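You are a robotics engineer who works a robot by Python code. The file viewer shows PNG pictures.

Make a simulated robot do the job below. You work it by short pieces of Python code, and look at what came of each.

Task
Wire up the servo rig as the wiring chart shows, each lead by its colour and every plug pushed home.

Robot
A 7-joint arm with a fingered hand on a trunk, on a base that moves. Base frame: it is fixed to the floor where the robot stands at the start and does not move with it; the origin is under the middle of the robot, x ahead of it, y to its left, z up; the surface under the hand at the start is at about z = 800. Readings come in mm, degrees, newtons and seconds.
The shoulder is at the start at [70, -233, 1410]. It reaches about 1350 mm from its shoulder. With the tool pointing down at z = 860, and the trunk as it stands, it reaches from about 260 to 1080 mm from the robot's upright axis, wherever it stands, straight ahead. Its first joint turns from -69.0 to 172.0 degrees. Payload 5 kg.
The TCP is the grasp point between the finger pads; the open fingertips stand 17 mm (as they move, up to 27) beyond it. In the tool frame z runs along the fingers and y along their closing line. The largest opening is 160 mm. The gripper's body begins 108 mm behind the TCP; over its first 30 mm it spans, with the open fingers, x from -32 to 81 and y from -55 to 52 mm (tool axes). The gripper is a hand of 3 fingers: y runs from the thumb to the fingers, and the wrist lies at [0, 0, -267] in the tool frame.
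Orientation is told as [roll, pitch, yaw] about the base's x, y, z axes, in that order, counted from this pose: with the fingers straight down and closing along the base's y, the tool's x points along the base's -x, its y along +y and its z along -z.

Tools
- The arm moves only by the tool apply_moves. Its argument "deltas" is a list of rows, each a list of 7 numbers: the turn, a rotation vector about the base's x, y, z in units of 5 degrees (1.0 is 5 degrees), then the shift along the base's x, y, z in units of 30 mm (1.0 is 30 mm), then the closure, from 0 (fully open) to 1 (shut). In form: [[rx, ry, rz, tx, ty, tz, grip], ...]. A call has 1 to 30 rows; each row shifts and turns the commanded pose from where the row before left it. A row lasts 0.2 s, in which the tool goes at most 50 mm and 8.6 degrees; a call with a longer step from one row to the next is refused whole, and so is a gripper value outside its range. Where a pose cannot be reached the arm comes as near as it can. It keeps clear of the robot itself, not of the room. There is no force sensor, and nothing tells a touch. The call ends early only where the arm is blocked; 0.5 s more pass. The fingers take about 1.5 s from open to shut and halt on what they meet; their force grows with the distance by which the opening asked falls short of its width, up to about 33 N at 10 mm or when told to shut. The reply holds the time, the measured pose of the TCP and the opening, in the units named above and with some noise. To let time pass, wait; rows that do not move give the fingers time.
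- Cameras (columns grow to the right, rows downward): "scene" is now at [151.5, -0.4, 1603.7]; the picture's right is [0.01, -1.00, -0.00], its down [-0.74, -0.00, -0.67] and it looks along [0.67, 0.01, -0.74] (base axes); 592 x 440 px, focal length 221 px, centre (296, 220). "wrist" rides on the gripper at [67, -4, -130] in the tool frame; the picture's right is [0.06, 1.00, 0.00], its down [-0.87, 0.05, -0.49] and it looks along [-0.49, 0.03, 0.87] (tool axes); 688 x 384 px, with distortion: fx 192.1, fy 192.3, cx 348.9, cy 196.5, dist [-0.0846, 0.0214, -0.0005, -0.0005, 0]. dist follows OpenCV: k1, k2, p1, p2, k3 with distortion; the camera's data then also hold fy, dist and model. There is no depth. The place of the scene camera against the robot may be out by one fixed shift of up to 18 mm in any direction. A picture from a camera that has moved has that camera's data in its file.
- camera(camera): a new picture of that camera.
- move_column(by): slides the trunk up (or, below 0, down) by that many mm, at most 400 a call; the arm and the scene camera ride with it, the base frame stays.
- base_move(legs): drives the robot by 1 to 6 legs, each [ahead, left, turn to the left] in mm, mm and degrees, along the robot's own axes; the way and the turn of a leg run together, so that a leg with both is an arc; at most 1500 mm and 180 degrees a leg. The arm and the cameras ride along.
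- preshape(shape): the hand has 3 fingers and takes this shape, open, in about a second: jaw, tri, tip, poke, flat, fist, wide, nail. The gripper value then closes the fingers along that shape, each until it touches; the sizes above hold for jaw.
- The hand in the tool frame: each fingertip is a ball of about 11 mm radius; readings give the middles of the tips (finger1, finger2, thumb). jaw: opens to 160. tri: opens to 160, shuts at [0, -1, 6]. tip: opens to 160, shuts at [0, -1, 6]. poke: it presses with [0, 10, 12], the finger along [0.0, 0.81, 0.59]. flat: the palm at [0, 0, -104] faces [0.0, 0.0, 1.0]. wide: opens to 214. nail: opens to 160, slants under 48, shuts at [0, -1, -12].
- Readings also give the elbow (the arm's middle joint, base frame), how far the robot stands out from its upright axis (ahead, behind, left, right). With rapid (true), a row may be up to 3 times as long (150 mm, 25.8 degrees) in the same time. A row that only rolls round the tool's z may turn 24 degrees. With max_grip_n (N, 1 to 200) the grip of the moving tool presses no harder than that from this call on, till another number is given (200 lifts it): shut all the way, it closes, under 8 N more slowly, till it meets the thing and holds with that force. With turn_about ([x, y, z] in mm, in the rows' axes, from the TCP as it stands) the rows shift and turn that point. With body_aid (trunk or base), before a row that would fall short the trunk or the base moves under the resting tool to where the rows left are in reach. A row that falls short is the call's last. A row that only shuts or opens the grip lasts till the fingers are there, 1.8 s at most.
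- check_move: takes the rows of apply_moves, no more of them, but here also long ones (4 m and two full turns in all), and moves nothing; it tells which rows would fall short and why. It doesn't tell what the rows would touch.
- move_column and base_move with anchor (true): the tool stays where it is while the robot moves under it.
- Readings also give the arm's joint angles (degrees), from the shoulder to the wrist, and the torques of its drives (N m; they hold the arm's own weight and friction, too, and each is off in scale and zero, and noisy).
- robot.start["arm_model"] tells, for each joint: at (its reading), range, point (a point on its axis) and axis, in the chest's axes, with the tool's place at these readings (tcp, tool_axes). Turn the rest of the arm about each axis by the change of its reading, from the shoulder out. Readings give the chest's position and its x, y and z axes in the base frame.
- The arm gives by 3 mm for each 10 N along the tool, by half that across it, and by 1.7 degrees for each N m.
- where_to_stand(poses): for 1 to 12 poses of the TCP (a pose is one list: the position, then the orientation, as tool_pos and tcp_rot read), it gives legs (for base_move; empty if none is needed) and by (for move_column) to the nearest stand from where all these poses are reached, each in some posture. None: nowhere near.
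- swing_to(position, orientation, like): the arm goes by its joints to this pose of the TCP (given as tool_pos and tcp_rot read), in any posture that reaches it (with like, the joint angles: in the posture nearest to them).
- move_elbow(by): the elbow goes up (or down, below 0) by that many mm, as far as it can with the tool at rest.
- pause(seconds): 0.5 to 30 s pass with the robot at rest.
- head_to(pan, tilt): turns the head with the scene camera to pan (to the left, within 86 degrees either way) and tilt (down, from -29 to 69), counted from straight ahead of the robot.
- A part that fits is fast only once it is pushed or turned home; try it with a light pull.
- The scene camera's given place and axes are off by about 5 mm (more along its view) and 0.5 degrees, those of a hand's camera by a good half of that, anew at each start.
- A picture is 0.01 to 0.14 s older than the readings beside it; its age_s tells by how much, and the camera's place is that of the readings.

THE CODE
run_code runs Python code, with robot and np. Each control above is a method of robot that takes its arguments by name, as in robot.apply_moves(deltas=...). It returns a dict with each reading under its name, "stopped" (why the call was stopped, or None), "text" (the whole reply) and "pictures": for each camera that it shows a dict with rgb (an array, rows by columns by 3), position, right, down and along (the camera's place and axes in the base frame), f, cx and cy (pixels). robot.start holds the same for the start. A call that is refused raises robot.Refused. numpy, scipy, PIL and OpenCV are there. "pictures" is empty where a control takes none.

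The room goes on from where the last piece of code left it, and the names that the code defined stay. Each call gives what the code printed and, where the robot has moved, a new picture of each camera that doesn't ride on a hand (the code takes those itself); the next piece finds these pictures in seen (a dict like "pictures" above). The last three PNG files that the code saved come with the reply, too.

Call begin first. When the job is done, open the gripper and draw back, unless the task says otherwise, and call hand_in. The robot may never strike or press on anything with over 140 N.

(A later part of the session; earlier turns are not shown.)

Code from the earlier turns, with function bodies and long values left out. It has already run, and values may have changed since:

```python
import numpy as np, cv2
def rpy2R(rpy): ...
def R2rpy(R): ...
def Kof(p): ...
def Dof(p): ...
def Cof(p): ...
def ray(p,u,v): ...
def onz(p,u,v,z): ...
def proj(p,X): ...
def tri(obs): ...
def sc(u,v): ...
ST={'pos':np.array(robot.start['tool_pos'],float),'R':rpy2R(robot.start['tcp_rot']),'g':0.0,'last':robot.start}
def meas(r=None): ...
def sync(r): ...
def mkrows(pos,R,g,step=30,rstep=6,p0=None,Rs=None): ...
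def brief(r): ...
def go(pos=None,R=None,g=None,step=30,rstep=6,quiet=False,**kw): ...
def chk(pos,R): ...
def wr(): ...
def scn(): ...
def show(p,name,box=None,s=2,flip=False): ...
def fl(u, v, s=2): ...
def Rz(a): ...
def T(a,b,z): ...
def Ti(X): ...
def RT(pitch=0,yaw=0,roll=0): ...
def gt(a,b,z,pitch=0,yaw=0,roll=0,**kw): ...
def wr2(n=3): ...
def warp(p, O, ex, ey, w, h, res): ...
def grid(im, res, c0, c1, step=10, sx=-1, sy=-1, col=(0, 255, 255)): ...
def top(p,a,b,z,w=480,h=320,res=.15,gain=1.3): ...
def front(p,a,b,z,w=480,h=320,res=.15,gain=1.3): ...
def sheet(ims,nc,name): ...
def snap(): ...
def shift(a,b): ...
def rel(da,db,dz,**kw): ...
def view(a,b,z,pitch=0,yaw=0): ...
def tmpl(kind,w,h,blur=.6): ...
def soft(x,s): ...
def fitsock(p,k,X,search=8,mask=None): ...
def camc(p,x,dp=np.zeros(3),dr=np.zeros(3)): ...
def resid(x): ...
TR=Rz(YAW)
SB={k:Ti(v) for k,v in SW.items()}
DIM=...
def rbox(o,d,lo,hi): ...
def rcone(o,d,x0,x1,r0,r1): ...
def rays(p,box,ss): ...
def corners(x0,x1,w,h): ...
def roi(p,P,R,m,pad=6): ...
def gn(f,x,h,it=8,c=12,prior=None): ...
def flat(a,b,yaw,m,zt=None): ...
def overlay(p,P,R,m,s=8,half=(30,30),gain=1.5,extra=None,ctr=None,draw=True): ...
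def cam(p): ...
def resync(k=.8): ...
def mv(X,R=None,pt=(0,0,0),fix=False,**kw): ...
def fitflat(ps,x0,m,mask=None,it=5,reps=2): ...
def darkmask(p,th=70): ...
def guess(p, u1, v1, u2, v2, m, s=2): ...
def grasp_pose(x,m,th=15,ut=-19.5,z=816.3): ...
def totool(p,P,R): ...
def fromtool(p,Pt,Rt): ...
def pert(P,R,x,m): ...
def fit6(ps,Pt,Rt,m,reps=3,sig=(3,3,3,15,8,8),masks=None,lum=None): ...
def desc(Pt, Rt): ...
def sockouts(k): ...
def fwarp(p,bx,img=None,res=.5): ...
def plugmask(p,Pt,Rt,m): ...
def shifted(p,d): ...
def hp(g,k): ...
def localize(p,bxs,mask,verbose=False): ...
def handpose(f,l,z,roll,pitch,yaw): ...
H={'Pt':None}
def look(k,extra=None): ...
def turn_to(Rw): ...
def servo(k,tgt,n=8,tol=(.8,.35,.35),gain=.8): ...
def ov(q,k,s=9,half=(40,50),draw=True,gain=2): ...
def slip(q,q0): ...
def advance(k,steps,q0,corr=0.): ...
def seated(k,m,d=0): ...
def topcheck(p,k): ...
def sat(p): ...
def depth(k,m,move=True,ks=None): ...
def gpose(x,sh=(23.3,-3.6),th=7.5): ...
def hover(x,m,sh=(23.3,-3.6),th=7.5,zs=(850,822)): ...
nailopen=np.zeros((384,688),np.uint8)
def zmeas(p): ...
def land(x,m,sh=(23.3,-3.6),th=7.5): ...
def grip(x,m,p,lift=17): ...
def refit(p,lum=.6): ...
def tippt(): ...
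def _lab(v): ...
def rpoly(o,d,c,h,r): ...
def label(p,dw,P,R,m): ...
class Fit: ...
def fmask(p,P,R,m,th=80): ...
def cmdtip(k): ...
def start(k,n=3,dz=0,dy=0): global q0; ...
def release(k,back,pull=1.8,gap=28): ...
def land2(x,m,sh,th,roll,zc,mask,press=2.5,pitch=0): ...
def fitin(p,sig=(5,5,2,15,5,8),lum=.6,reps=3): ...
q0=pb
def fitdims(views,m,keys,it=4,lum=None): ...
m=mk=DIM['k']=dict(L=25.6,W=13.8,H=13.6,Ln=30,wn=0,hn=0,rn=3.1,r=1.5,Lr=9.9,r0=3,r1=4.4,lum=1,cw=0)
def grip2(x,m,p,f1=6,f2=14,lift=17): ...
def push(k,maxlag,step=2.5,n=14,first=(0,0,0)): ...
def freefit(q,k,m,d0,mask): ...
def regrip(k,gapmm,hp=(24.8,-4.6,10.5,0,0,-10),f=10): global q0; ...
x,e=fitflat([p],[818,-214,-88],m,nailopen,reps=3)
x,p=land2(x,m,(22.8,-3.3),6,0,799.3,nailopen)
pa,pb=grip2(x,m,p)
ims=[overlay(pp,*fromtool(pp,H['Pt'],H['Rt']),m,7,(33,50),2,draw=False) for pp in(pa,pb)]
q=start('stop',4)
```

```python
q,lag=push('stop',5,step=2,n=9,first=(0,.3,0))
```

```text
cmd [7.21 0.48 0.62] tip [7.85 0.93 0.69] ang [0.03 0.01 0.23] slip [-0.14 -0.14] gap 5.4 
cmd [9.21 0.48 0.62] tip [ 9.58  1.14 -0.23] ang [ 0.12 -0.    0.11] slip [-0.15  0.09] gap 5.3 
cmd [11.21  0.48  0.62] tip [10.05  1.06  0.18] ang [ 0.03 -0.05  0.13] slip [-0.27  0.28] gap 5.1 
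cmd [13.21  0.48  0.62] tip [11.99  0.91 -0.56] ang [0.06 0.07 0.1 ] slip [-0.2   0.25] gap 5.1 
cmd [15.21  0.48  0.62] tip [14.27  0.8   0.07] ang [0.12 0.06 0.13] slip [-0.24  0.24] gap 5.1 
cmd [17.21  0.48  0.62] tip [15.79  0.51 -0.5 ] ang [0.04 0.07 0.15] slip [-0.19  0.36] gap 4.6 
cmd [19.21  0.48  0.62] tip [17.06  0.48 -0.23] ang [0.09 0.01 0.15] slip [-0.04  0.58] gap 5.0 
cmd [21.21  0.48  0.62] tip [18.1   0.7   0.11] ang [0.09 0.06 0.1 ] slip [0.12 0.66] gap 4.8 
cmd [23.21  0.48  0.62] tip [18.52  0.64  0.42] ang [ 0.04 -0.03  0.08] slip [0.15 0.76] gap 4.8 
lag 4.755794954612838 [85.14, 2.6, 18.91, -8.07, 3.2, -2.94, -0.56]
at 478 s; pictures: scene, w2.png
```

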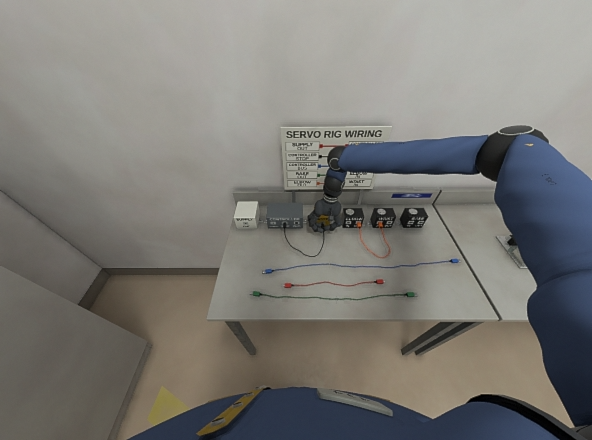

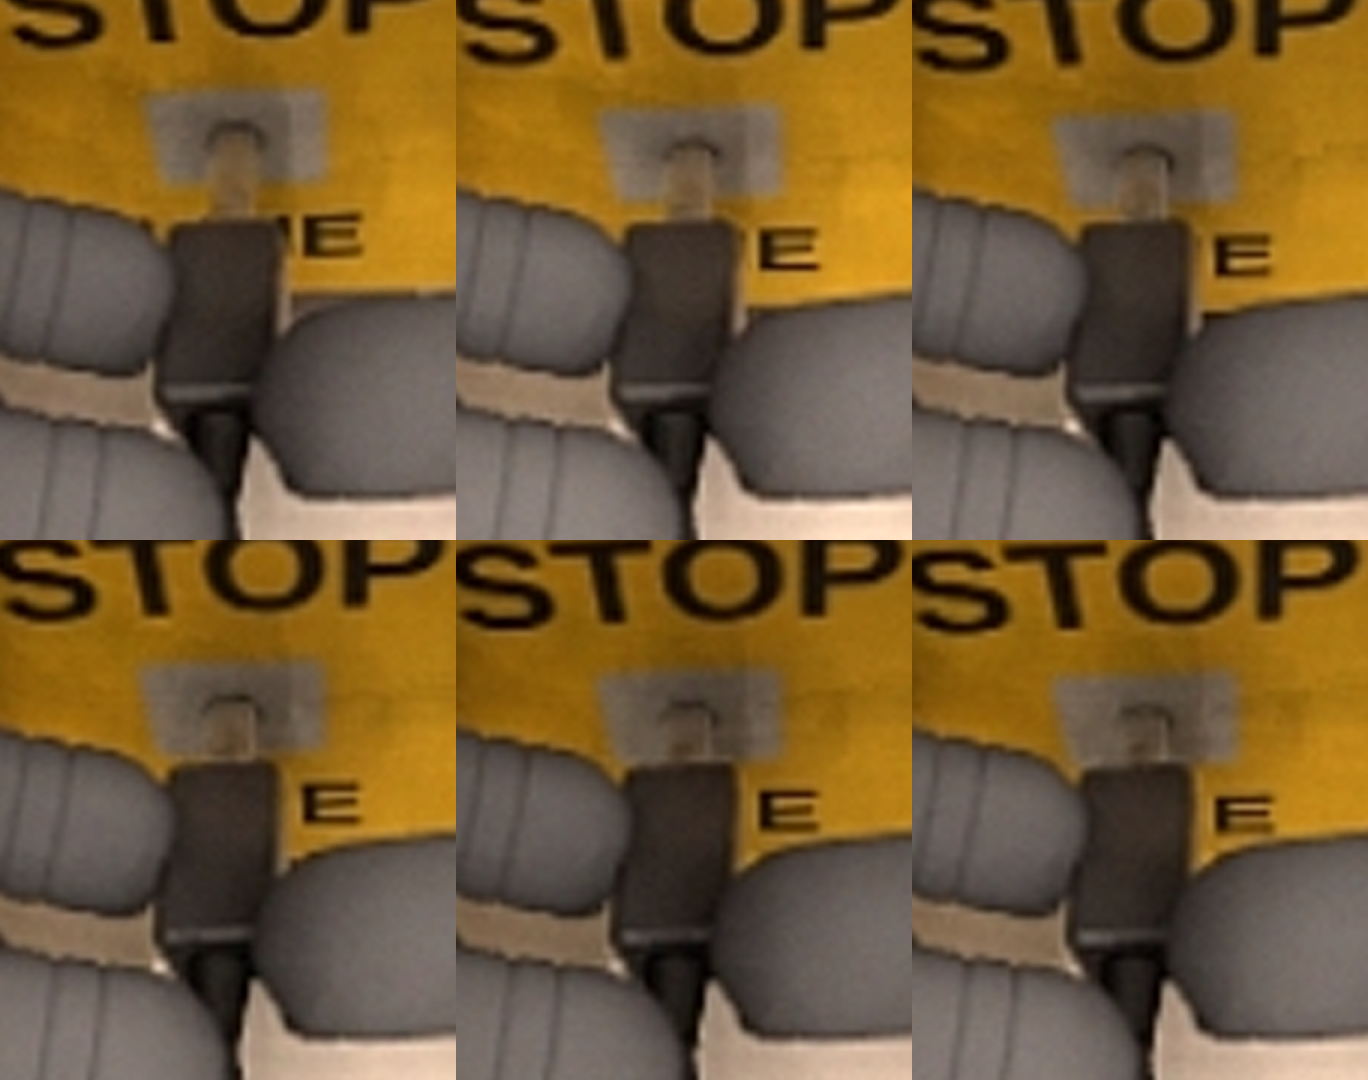

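```python
q,ims=advance('stop',[-4.5],q0)
go(g=1-28/160,quiet=True); q=look('stop'); d,e=freefit(q,'stop',m,-11.5,nailopen); print(d,e)
gp=float(np.clip(-d[0]+.6,10,13))
regrip('stop',gp)
q,lag=push('stop',4.8,step=2,n=9)
```

```text
cmd [18.71  0.48  0.62] tip [18.    0.67  0.7 ] ang [ 0.07 -0.07  0.07] slip [0.13 0.45] gap 4.8 
[-10.23   0.96  -1.39] 6.642054003261698
pt [999.12 -82.69 841.07] rot [ 0.2   0.1  10.24] gap 28.0 q [86.4, 26.3, -111.6, 89.3, -66.8, -3.1, 53.1] 
servo 1 tip [19.08  0.02 -0.17] ang [0.1  0.07 0.21] gap 28.0
7.1 [[14.7, 10.3, -11.1], [-15.1, 14.1, -12.0], [0.4, -17.1, -12.5]] [18.94 -0.09 -0.33] [-0.99 -1.36 -0.21]
cmd [20.09 -1.35 -0.38] tip [19.29  0.06 -0.92] ang [0.1  0.04 0.18] slip [ 0.01 -0.04] gap 7.0 
cmd [22.09 -1.35 -0.38] tip [19.66 -0.1  -0.92] ang [0.1  0.04 0.22] slip [-0.27  0.26] gap 6.5 
cmd [24.09 -1.35 -0.38] tip [20.79 -0.26 -1.38] ang [0.01 0.13 0.07] slip [-0.46  0.53] gap 6.5 
cmd [26.09 -1.35 -0.38] tip [23.04 -0.21 -1.  ] ang [0.14 0.11 0.11] slip [-0.4   0.46] gap 6.5 
cmd [28.09 -1.35 -0.38] tip [25.48  0.07 -1.25] ang [0.1  0.   0.07] slip [-0.4   0.44] gap 6.4 
cmd [30.09 -1.35 -0.38] tip [26.73 -0.27 -0.54] ang [ 0.11 -0.02  0.19] slip [-0.46  0.6 ] gap 6.4 
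cmd [32.09 -1.35 -0.38] tip [29.21 -0.02 -1.05] ang [ 0.04 -0.    0.16] slip [-0.33  0.45] gap 6.4 
cmd [34.09 -1.35 -0.38] tip [30.31  0.17 -1.15] ang [0.12 0.07 0.2 ] slip [-0.44  0.64] gap 6.4 
cmd [36.09 -1.35 -0.38] tip [30.78  0.2  -0.78] ang [ 0.1  -0.01  0.17] slip [-0.63  1.34] gap 6.8 
lag 6.300155424267587 [86.87, 5.26, 17.48, -9.95, 2.61, -4.08, -0.43]
at 491 s; pictures: scene, w3.png, w2.png
```

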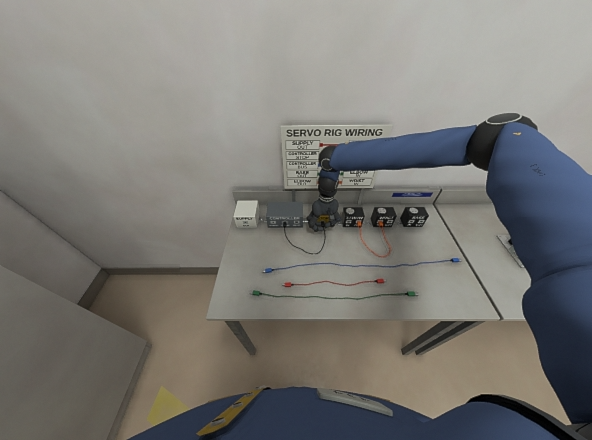

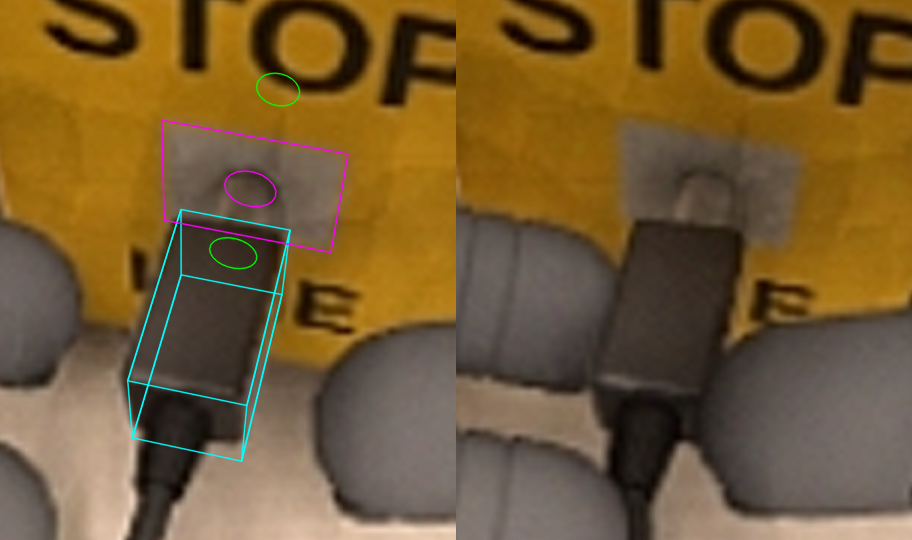

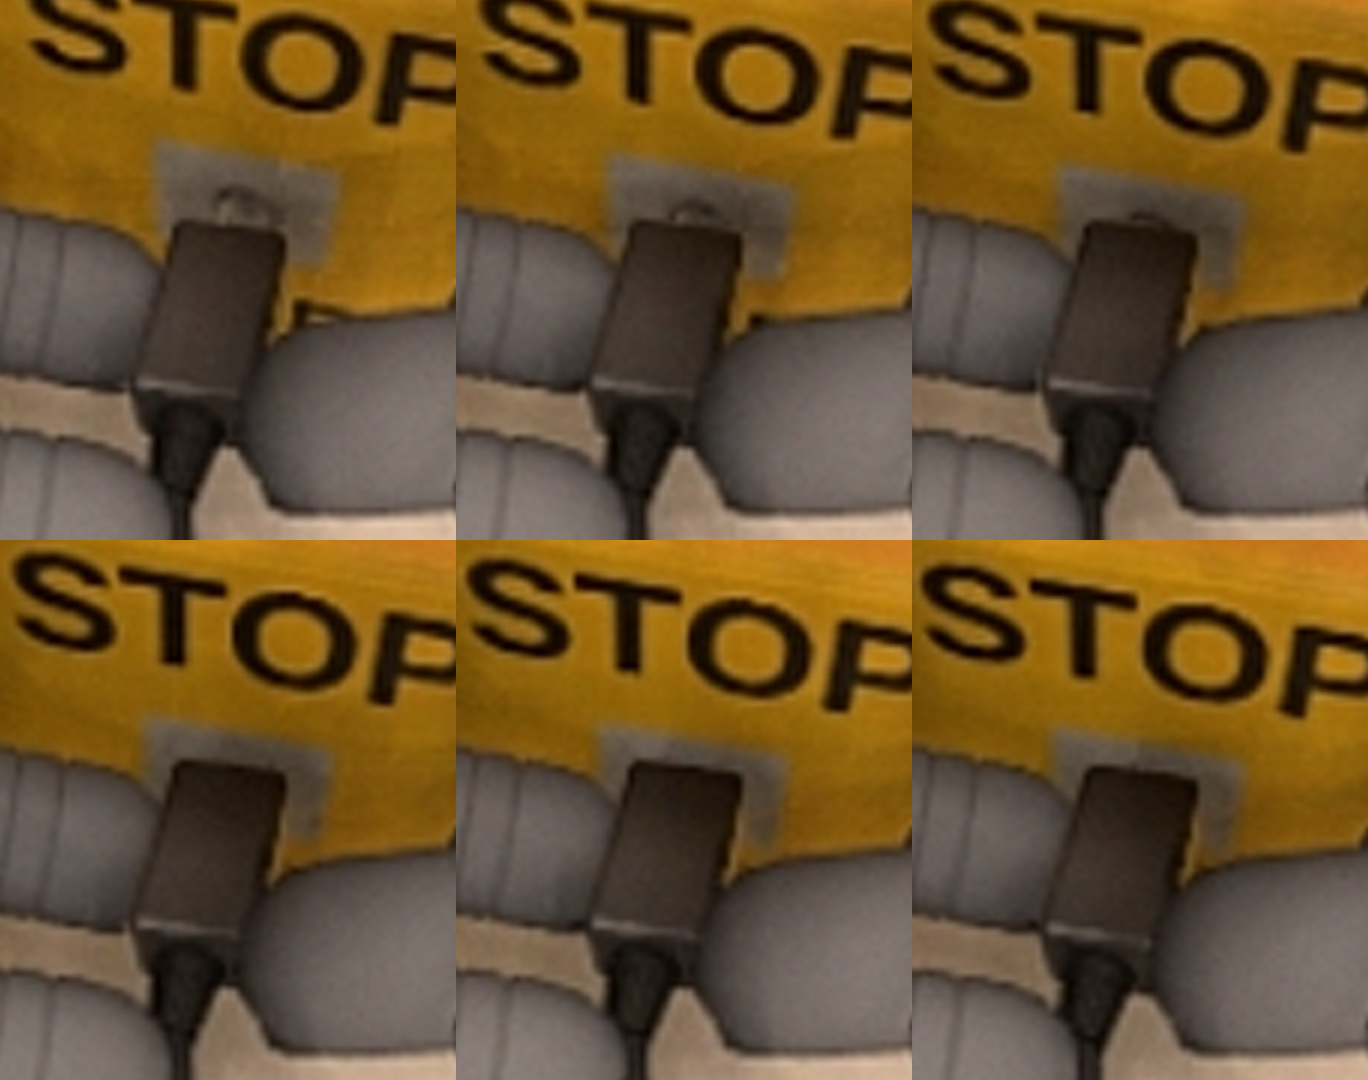

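```python
q,ims=advance('stop',[1],q0)
lag=(cmdtip('stop')-ST['off']-q['tip'])[0]
ims+=release('stop',lag-.3,1.5)
mv([945,-88,915],RT(0,0))
q,i1,i2=depth('stop',m,move=False); sheet([i2,i1],3,'w2.png'); show(q,'w.png',flip=True)
```

```text
cmd [37.09 -1.35 -0.38] tip [32.84  0.1  -1.2 ] ang [0.07 0.04 0.11] slip [-1.5   3.67] gap 6.9 
cmd [32.15 -1.35 -0.38] tip [32.25  0.15 -0.96] ang [0.13 0.09 0.06] slip [-1.14  3.12] gap 6.9 
cmd [30.65 -1.35 -0.38] tip [32.    0.18 -0.68] ang [0.15 0.13 0.05] slip [-0.89  2.95] gap 6.7 
cmd [32.15 -1.35 -0.38] tip [32.3   0.27 -0.9 ] ang [0.16 0.16 0.08] slip [-0.91  3.02] gap 6.7 
pt [944.56 -85.92 913.7 ] rot [0.3  0.2  0.14] gap 28.3 q [92.8, 27.7, -111.4, 93.7, -69.7, 1.2, 65.9] 
Traceback (most recent call last):
  File "code45", line 7, in depth
    q=localize(p,SBOX[k],mk)
  File "code37", line 40, in localize
    d,e=gn(f,d,[.15,.15,.15],it=6,c=12,prior=(np.zeros(3),[.25]*3))
        ~~^^^^^^^^^^^^^^^^^^^^^^^^^^^^^^^^^^^^^^^^^^^^^^^^^^^^^^^^^
  File "code22", line 50, in gn
    r=f(x);J=np.stack([(f(x+np.eye(len(x))[i]*h[i])-f(x-np.eye(len(x))[i]*h[i]))/(2*h[i]) for i in range(len(x))],1)
  File "code37", line 39, in f
    return np.concatenate(o)
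           ~~~~~~~~~~~~~~^^^
ValueError: need at least one array to concatenate
at 497 s; pictures: scene
```

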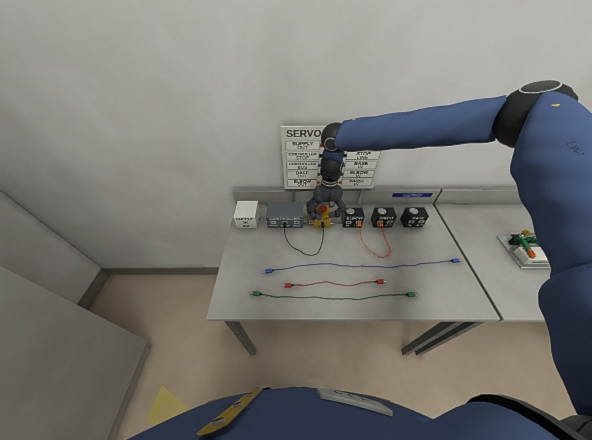

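```python
mv([945,-88,935]); mv([985,-88,935])
q,i1,i2=depth('stop',m,move=False); sheet([i2,i1],3,'w2.png'); show(q,'w.png',flip=True)
mv([900,-60,935])
```

```text
pt [945.03 -86.81 934.3 ] rot [0.4  0.1  0.24] gap 28.3 q [93.9, 28.2, -110.5, 94.5, -70.9, 1.9, 66.3] 
pt [985.25 -87.42 934.4 ] rot [0.3  0.3  0.14] gap 28.3 q [95.1, 25.8, -111.8, 88.3, -70.5, 5.2, 62.7] 
stop shoulder [0.06 0.35 1.04] 7.37574479670706
pt [899.11 -58.13 932.3 ] rot [ 0.3  -0.1   0.14] gap 28.3 q [95.2, 27.6, -110.7, 101.3, -71.0, 0.6, 73.3]
at 500 s; pictures: scene, w2.png, w.png
```

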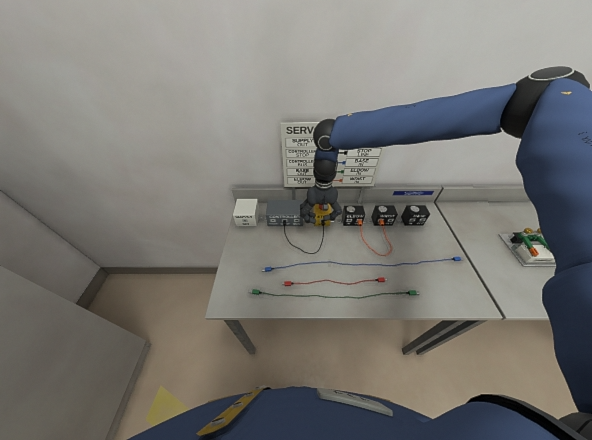

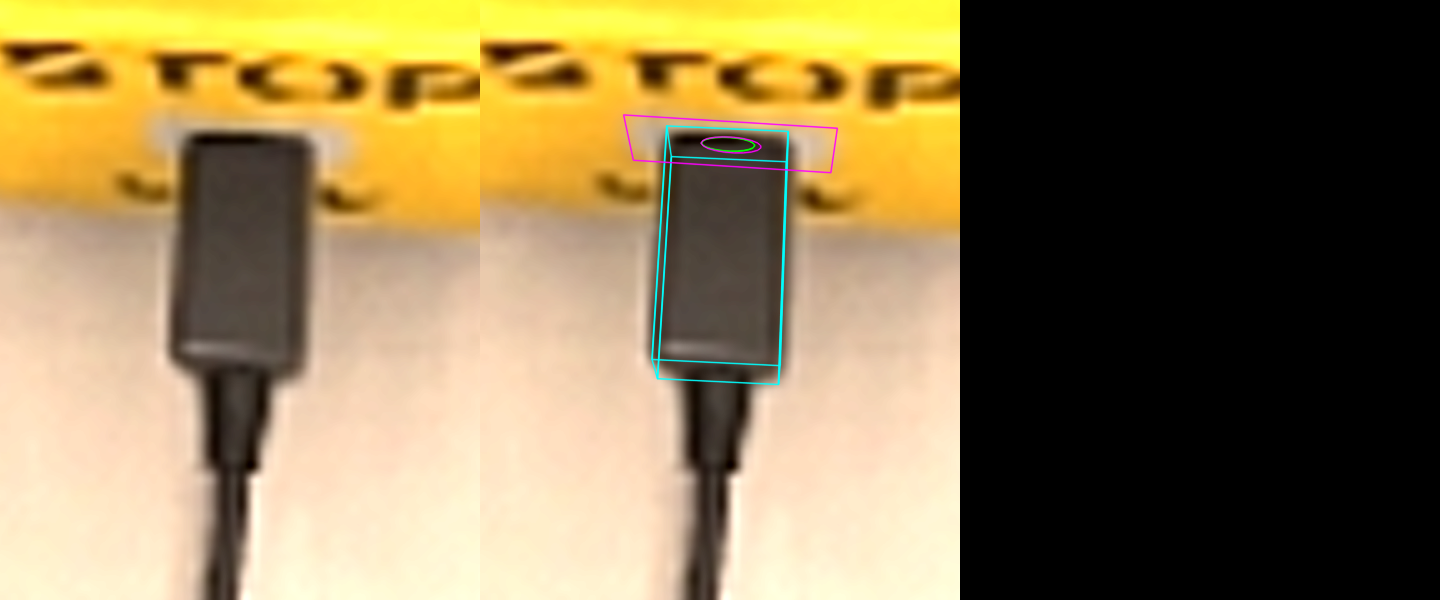

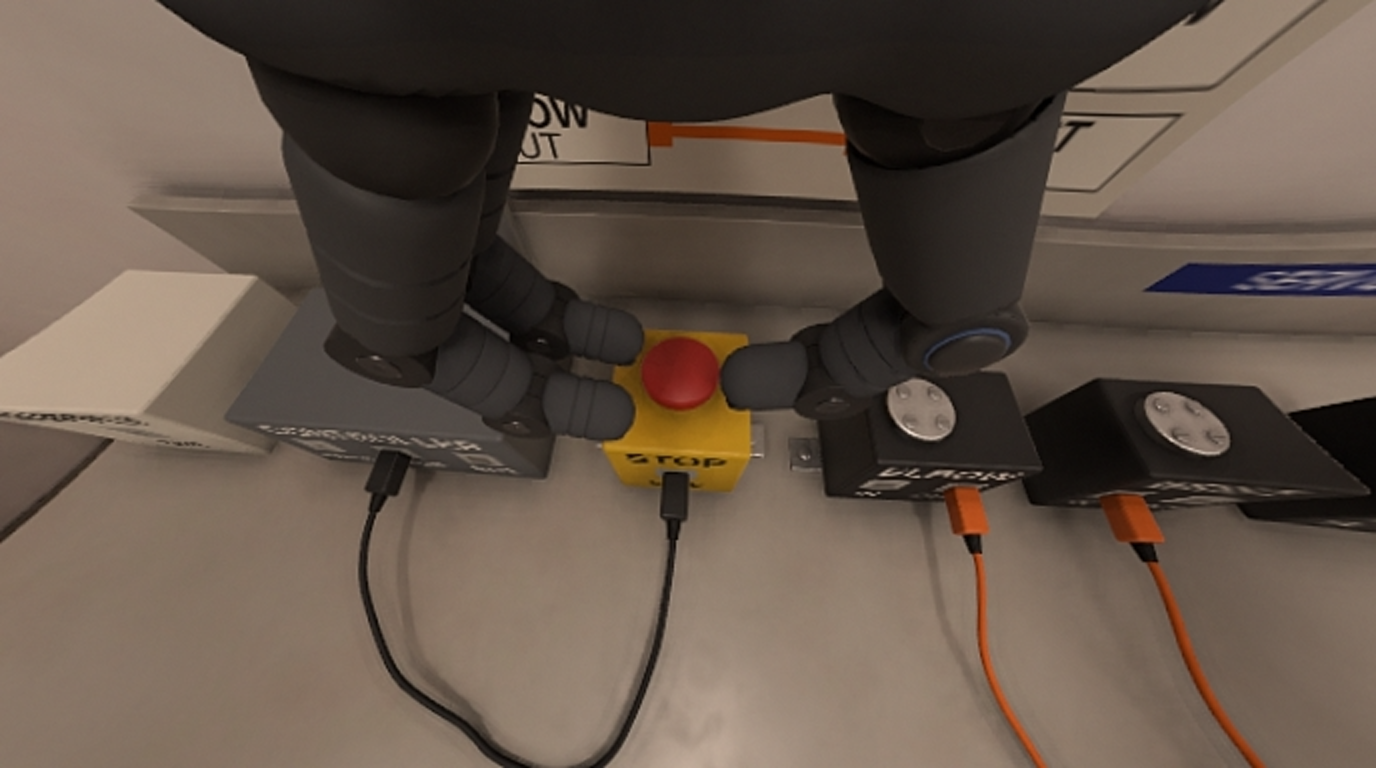

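```python
m=DIM['b']
mv([820,-400,930],RT(0,-40)); mv([790,-585,870],RT(0,-80),fix=True); p=cam(snap()); show(p,'w.png',flip=True)
```

```text
pt [ 821.33 -397.38  929.7 ] rot [  0.3    0.2  -39.56] gap 28.3 q [96.9, 61.1, -114.2, 110.1, -71.6, -3.1, 87.9] 
pt [ 789.86 -586.89  869.8 ] rot [  0.1    0.1  -79.76] gap 28.3 q [90.3, 73.1, -113.2, 99.1, -67.1, -3.8, 105.5]
at 505 s; pictures: scene, w.png
```

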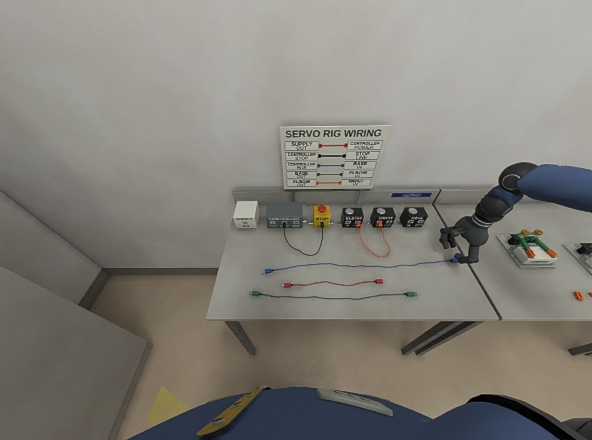

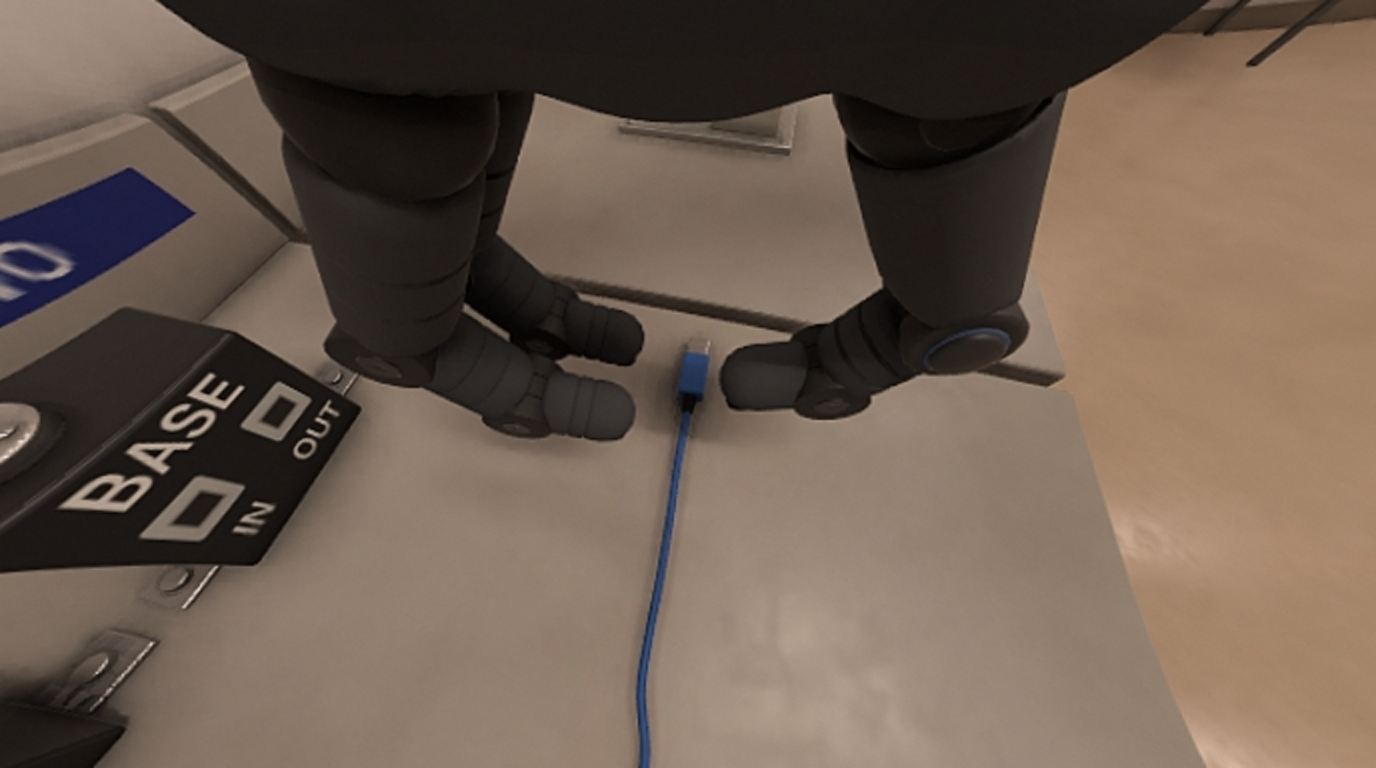

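```python
x,e=fitflat([p],guess(p,693,374,686,415,m),m,nailopen,reps=3); print(x,e)
x,p=land2(x,m,(23.2,-3.4),7,0,799.3,nailopen)
ims=[overlay(p,*flat(*x,m),m,7,(33,45),2)]
pa,pb=grip2(x,m,p)
d=desc(H['Pt'],H['Rt']); d[2]=7.4; H['Pt'],H['Rt']=handpose(*d)
fitin(pb,sig=(5,5,.7,15,2,8))
ims+=[overlay(pb,*fromtool(pb,H['Pt'],H['Rt']),m,7,(33,45),2,draw=dd) for dd in(0,1)]
sheet(ims,3,'w2.png')
```

```text
[ 791.68 -639.93  -86.53] 2.051102750302879
pt [ 791.6  -616.34  820.3 ] rot [  0.1    0.1  -79.76] gap 28.3 q [85.9, 72.3, -113.7, 94.0, -62.3, -3.4, 101.2] 
pt [ 792.01 -616.3   802.9 ] rot [ -0.     0.1  -79.26] gap 28.3 q [84.2, 71.6, -113.8, 92.7, -60.7, -3.4, 100.3] 
 err [-0.4  -1.43] 803.5926779681924 [24.52 -4.11  1.68 -0.03 -0.14 -7.12]
 err [-0.21  0.5 ] 803.662662184372 [22.68 -3.39  2.26 -0.15 -0.21 -6.7 ]
 down 797.920410783827 [22.58 -4.07  7.8  -0.05 -0.09 -6.88] [[14.8, 23.5, -12.4], [-14.8, 25.4, -11.8], [-0.5, -26.0, -13.6]]
 shut 798.2165083747648 8.1 [[14.7, 11.9, -11.0], [-14.9, 13.9, -12.8], [-0.4, -18.3, -12.6]]
 lifted 6.5 [[14.7, 11.9, -11.0], [-15.3, 12.9, -11.8], [-1.0, -17.0, -13.2]]
 guess [22.58 -4.07  7.28 -0.05 -0.09 -6.88]
 in hand [22.89 -3.7   7.57 -1.5  -0.47 -6.33] 4.03837689269043
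at 515 s; pictures: scene, w2.png
```

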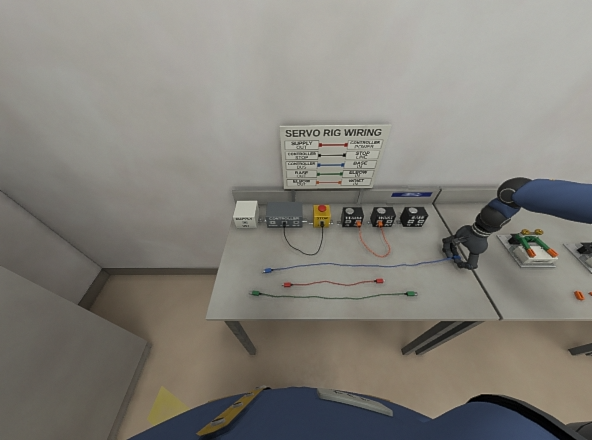

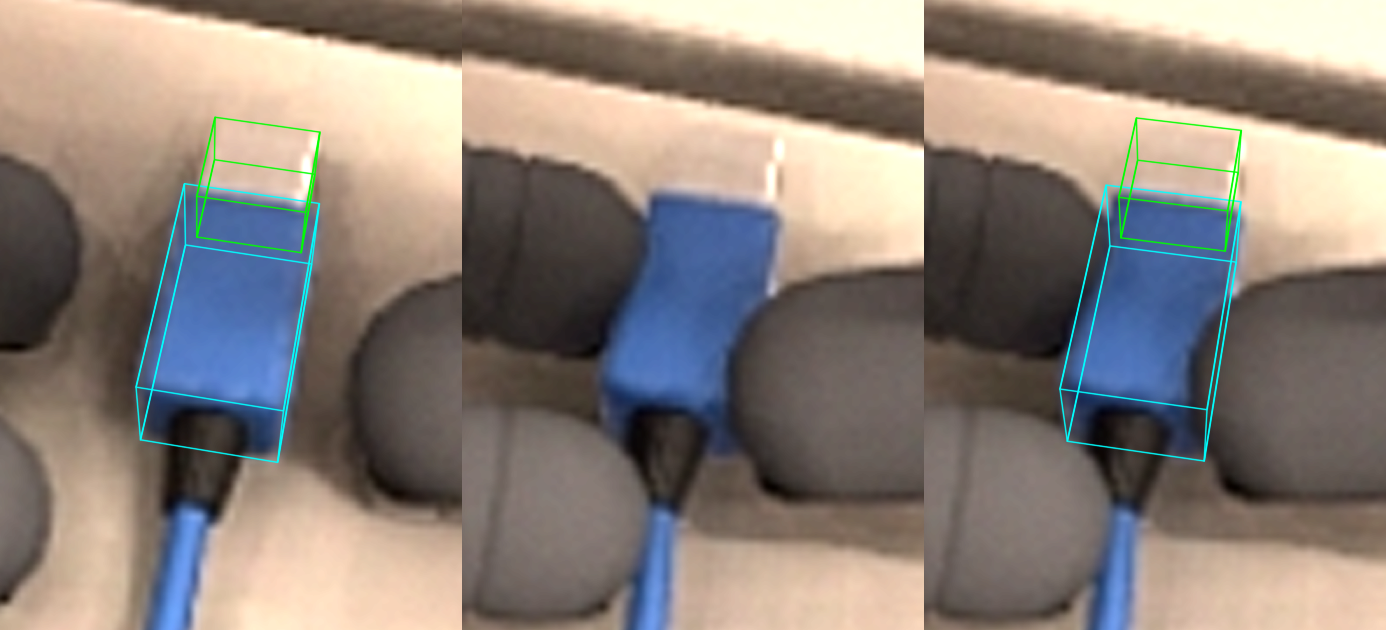

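```python
mv([810,-600,845],RT(0,-65),step=12,rstep=4)
mv([865,-540,845],RT(0,-20),step=12,rstep=4)
mv(SB['bin']+[-17,0,0],TR@H['Rt'].T,tippt(),step=10,rstep=4,fix=True)
q=look('bin'); print(q['tip']); show(q,'w.png',flip=True)
fitin(q,sig=(5,5,.5,15,1.5,8))
sheet([ov(q,'bin',9,(36,50),draw=d) for d in(0,1)],2,'w2.png')
```

```text
pt [ 811.25 -598.74  844.9 ] rot [  0.1    0.   -65.06] gap 6.5 q [89.5, 70.6, -115.0, 94.3, -64.5, -2.4, 88.6] 
pt [ 864.69 -538.07  845.3 ] rot [  0.3   -0.1  -20.06] gap 6.5 q [88.7, 63.0, -115.7, 91.3, -62.7, -1.6, 48.6] 
pt [ 962.63 -496.47  839.65] rot [1.6  0.3  6.64] gap 6.5 q [89.1, 55.1, -117.0, 84.2, -61.9, 3.3, 23.5] 
[-16.3    0.6   -1.03]
 in hand [22.82 -4.46  7.42 -2.78 -0.5  -8.56] 3.9784175488075006
at 522 s; pictures: scene, w.png, w2.png
```

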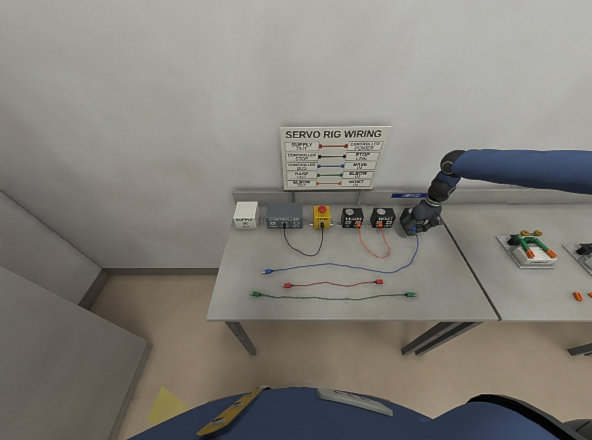

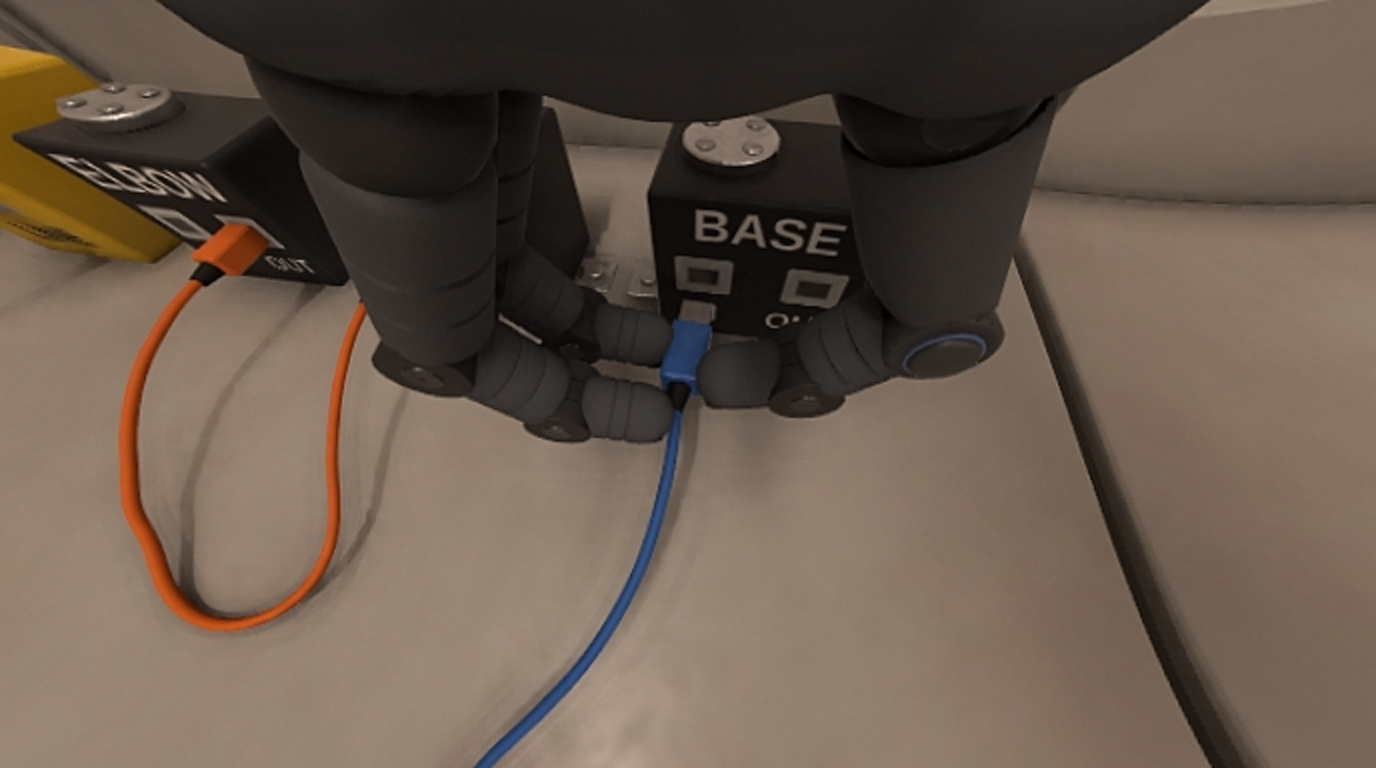

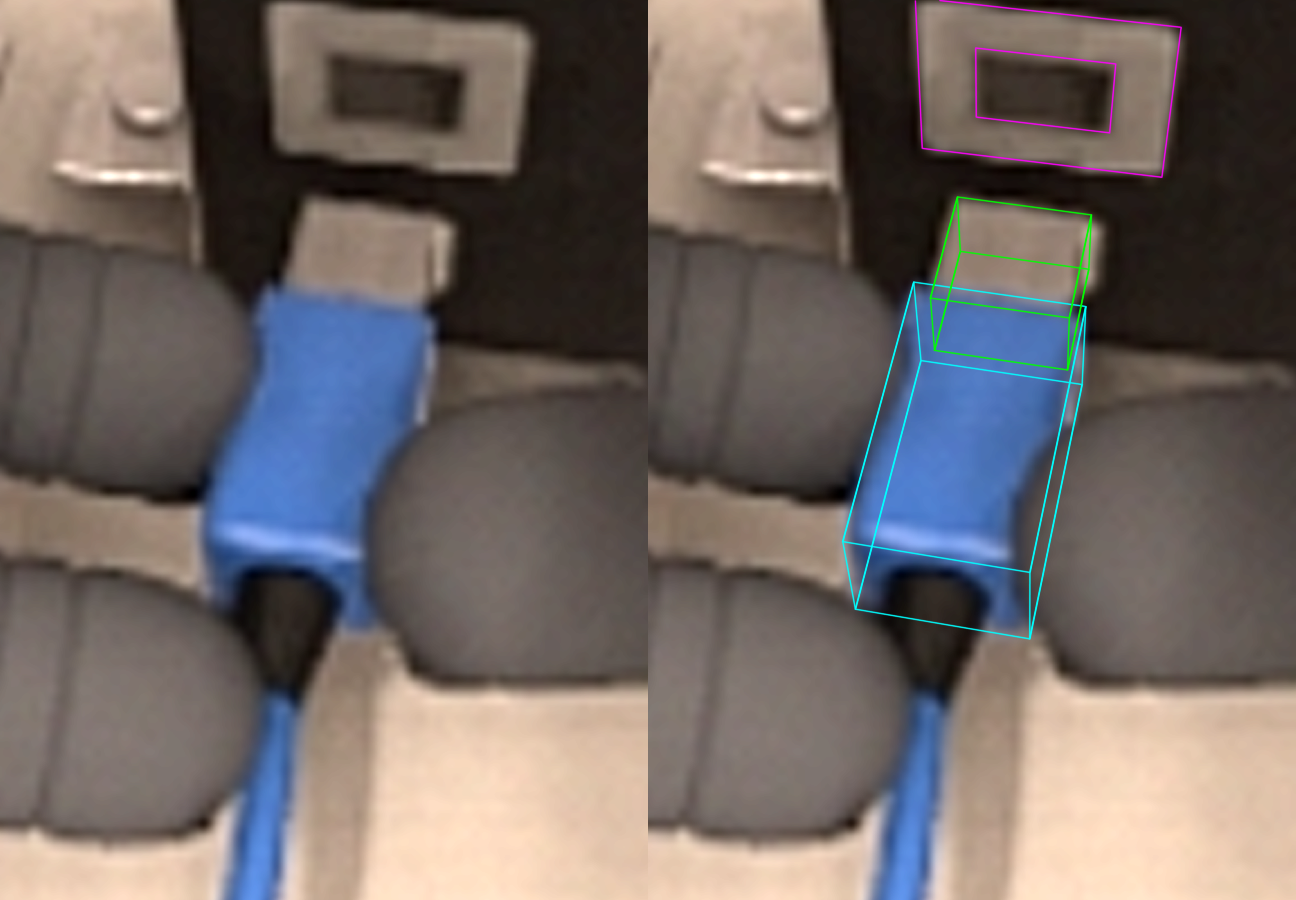

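```python
H['Pt'],H['Rt']=handpose(22.8,-4.2,7.4,-2,-.5,-7.9)
turn_to(TR@H['Rt'].T)
q=start('bin',4)
```

```text
servo 4 tip [-2.83 -0.29  0.3 ] ang [0.09 0.12 0.15] gap 6.5
off [-0.66  0.08 -1.13]
cmd [-1.48 -0.22 -0.83] tip [-1.76 -0.17 -0.52] ang [0.11 0.05 0.17] slip [0.   0.01] gap 6.5 
cmd [ 0.52 -0.22 -0.83] tip [-0.31  0.55 -0.11] ang [0.02 0.04 0.2 ] slip [0.07 0.14] gap 6.5 
cmd [ 2.52 -0.22 -0.83] tip [ 1.31  0.49 -0.39] ang [0.1  0.1  0.19] slip [0.05 0.22] gap 6.5 
cmd [ 4.52 -0.22 -0.83] tip [ 3.94  0.43 -0.09] ang [ 0.12 -0.01  0.29] slip [0.14 0.27] gap 6.6
at 527 s; pictures: scene, w2.png
```

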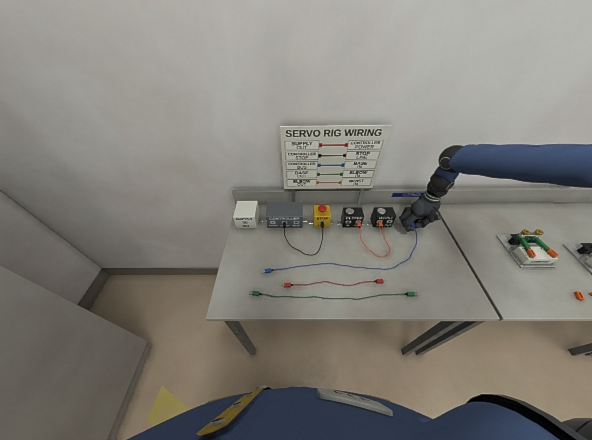

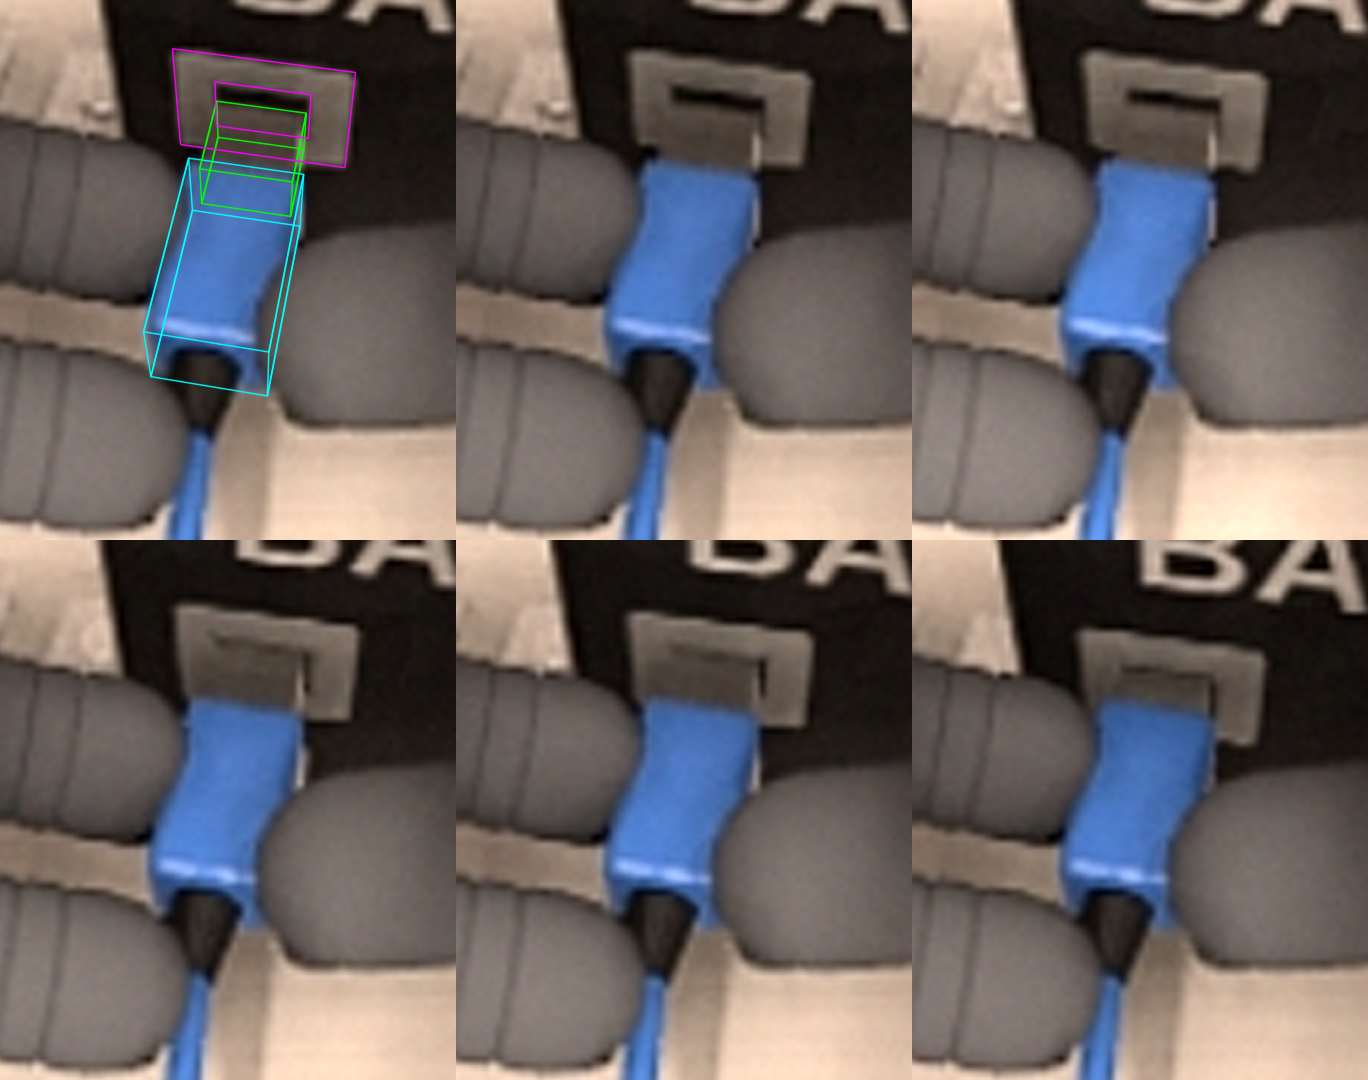

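```python
q,lag=push('bin',5.8,step=2,n=8)
```

```text
cmd [ 6.52 -0.22 -0.83] tip [ 5.01  0.19 -0.66] ang [0.07 0.03 0.32] slip [0.09 0.44] gap 6.6 
cmd [ 8.52 -0.22 -0.83] tip [ 5.8   0.49 -0.89] ang [0.03 0.03 0.26] slip [0.   0.56] gap 6.6 
cmd [10.52 -0.22 -0.83] tip [ 6.51  0.17 -0.84] ang [0.08 0.1  0.19] slip [0.02 0.76] gap 6.6 
cmd [12.52 -0.22 -0.83] tip [ 7.38  0.29 -0.71] ang [-0.01 -0.04  0.25] slip [0.08 1.16] gap 7.2 
cmd [14.52 -0.22 -0.83] tip [10.83  0.31 -0.55] ang [-0.02 -0.02  0.19] slip [0.14 1.13] gap 7.3 
cmd [16.52 -0.22 -0.83] tip [11.13  0.19 -0.6 ] ang [-0.03 -0.01  0.16] slip [0.08 1.22] gap 7.2 
lag 6.041317254513729 [72.21, -3.24, 18.38, -9.16, 3.74, -1.92, -0.61]
at 531 s; pictures: scene, w2.png
```

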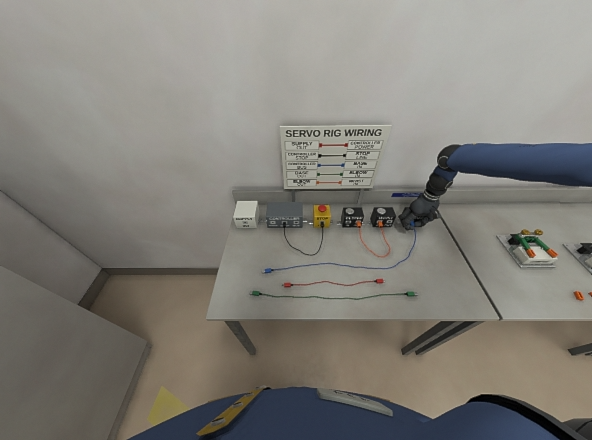

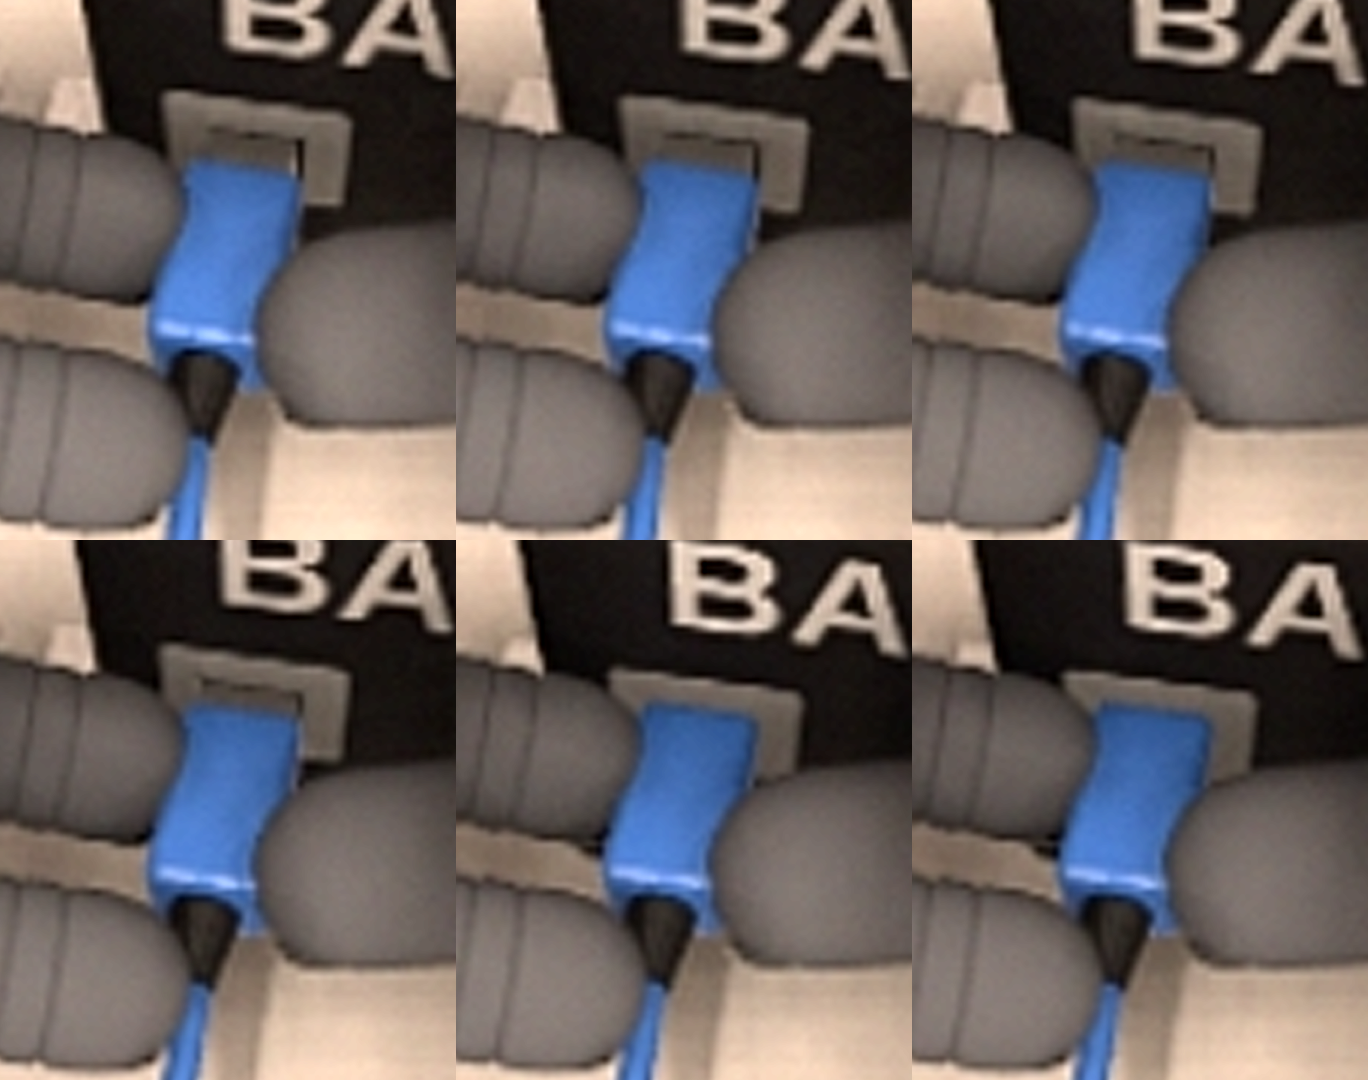

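```python
q,ims=advance('bin',[1.5],q0)
lag=(cmdtip('bin')-ST['off']-q['tip'])[0]
ims+=release('bin',lag,1.5)
q,i1,i2=depth('bin',m); sheet([i2,i1],3,'w2.png')
mv([850,-300,950],RT(0,0))
r=robot.preshape(shape='tip'); ST['g']=0; ST['last']=r
go(g=1-27/160,max_grip_n=200,quiet=True)
mv([760,50,930],RT(0,60)); mv([748,130,875],RT(0,100),fix=True); p=cam(snap()); show(p,'w.png',flip=True)
```

```text
cmd [18.02 -0.22 -0.83] tip [11.31  0.11 -0.66] ang [-0.05 -0.02  0.15] slip [0.01 1.37] gap 7.2 
cmd [10.65 -0.22 -0.83] tip [10.69  0.54 -0.51] ang [ 0.02 -0.07  0.21] slip [0.36 0.69] gap 7.2 
cmd [ 9.15 -0.22 -0.83] tip [10.39  0.83 -0.13] ang [ 0.06 -0.04  0.2 ] slip [0.48 0.44] gap 7.1 
cmd [10.65 -0.22 -0.83] tip [10.47  0.79 -0.18] ang [0.06 0.06 0.21] slip [0.42 0.51] gap 6.8 
pt [ 975.63 -499.54  903.8 ] rot [0.1  0.1  0.34] gap 27.2 q [94.4, 52.7, -115.6, 80.7, -68.7, 5.7, 28.6] 
bin shoulder [-0.66  0.34  0.24] 3.5837503275014218
pt [ 850.96 -297.73  949.2 ] rot [-0.2   0.    0.34] gap 27.2 q [97.1, 51.4, -111.9, 110.1, -73.4, -1.9, 57.6] 
pt [761.96  51.19 929.8 ] rot [ 0.    0.3  60.44] gap 27.9 q [93.6, 18.8, -109.6, 114.1, -72.1, -4.4, 34.0] 
pt [747.3  130.53 874.6 ] rot [-0.4   0.   99.84] gap 27.9 q [90.5, 9.4, -113.6, 107.8, -67.4, -7.1, -2.6]
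at 548 s; pictures: scene, w2.png, w.png
```

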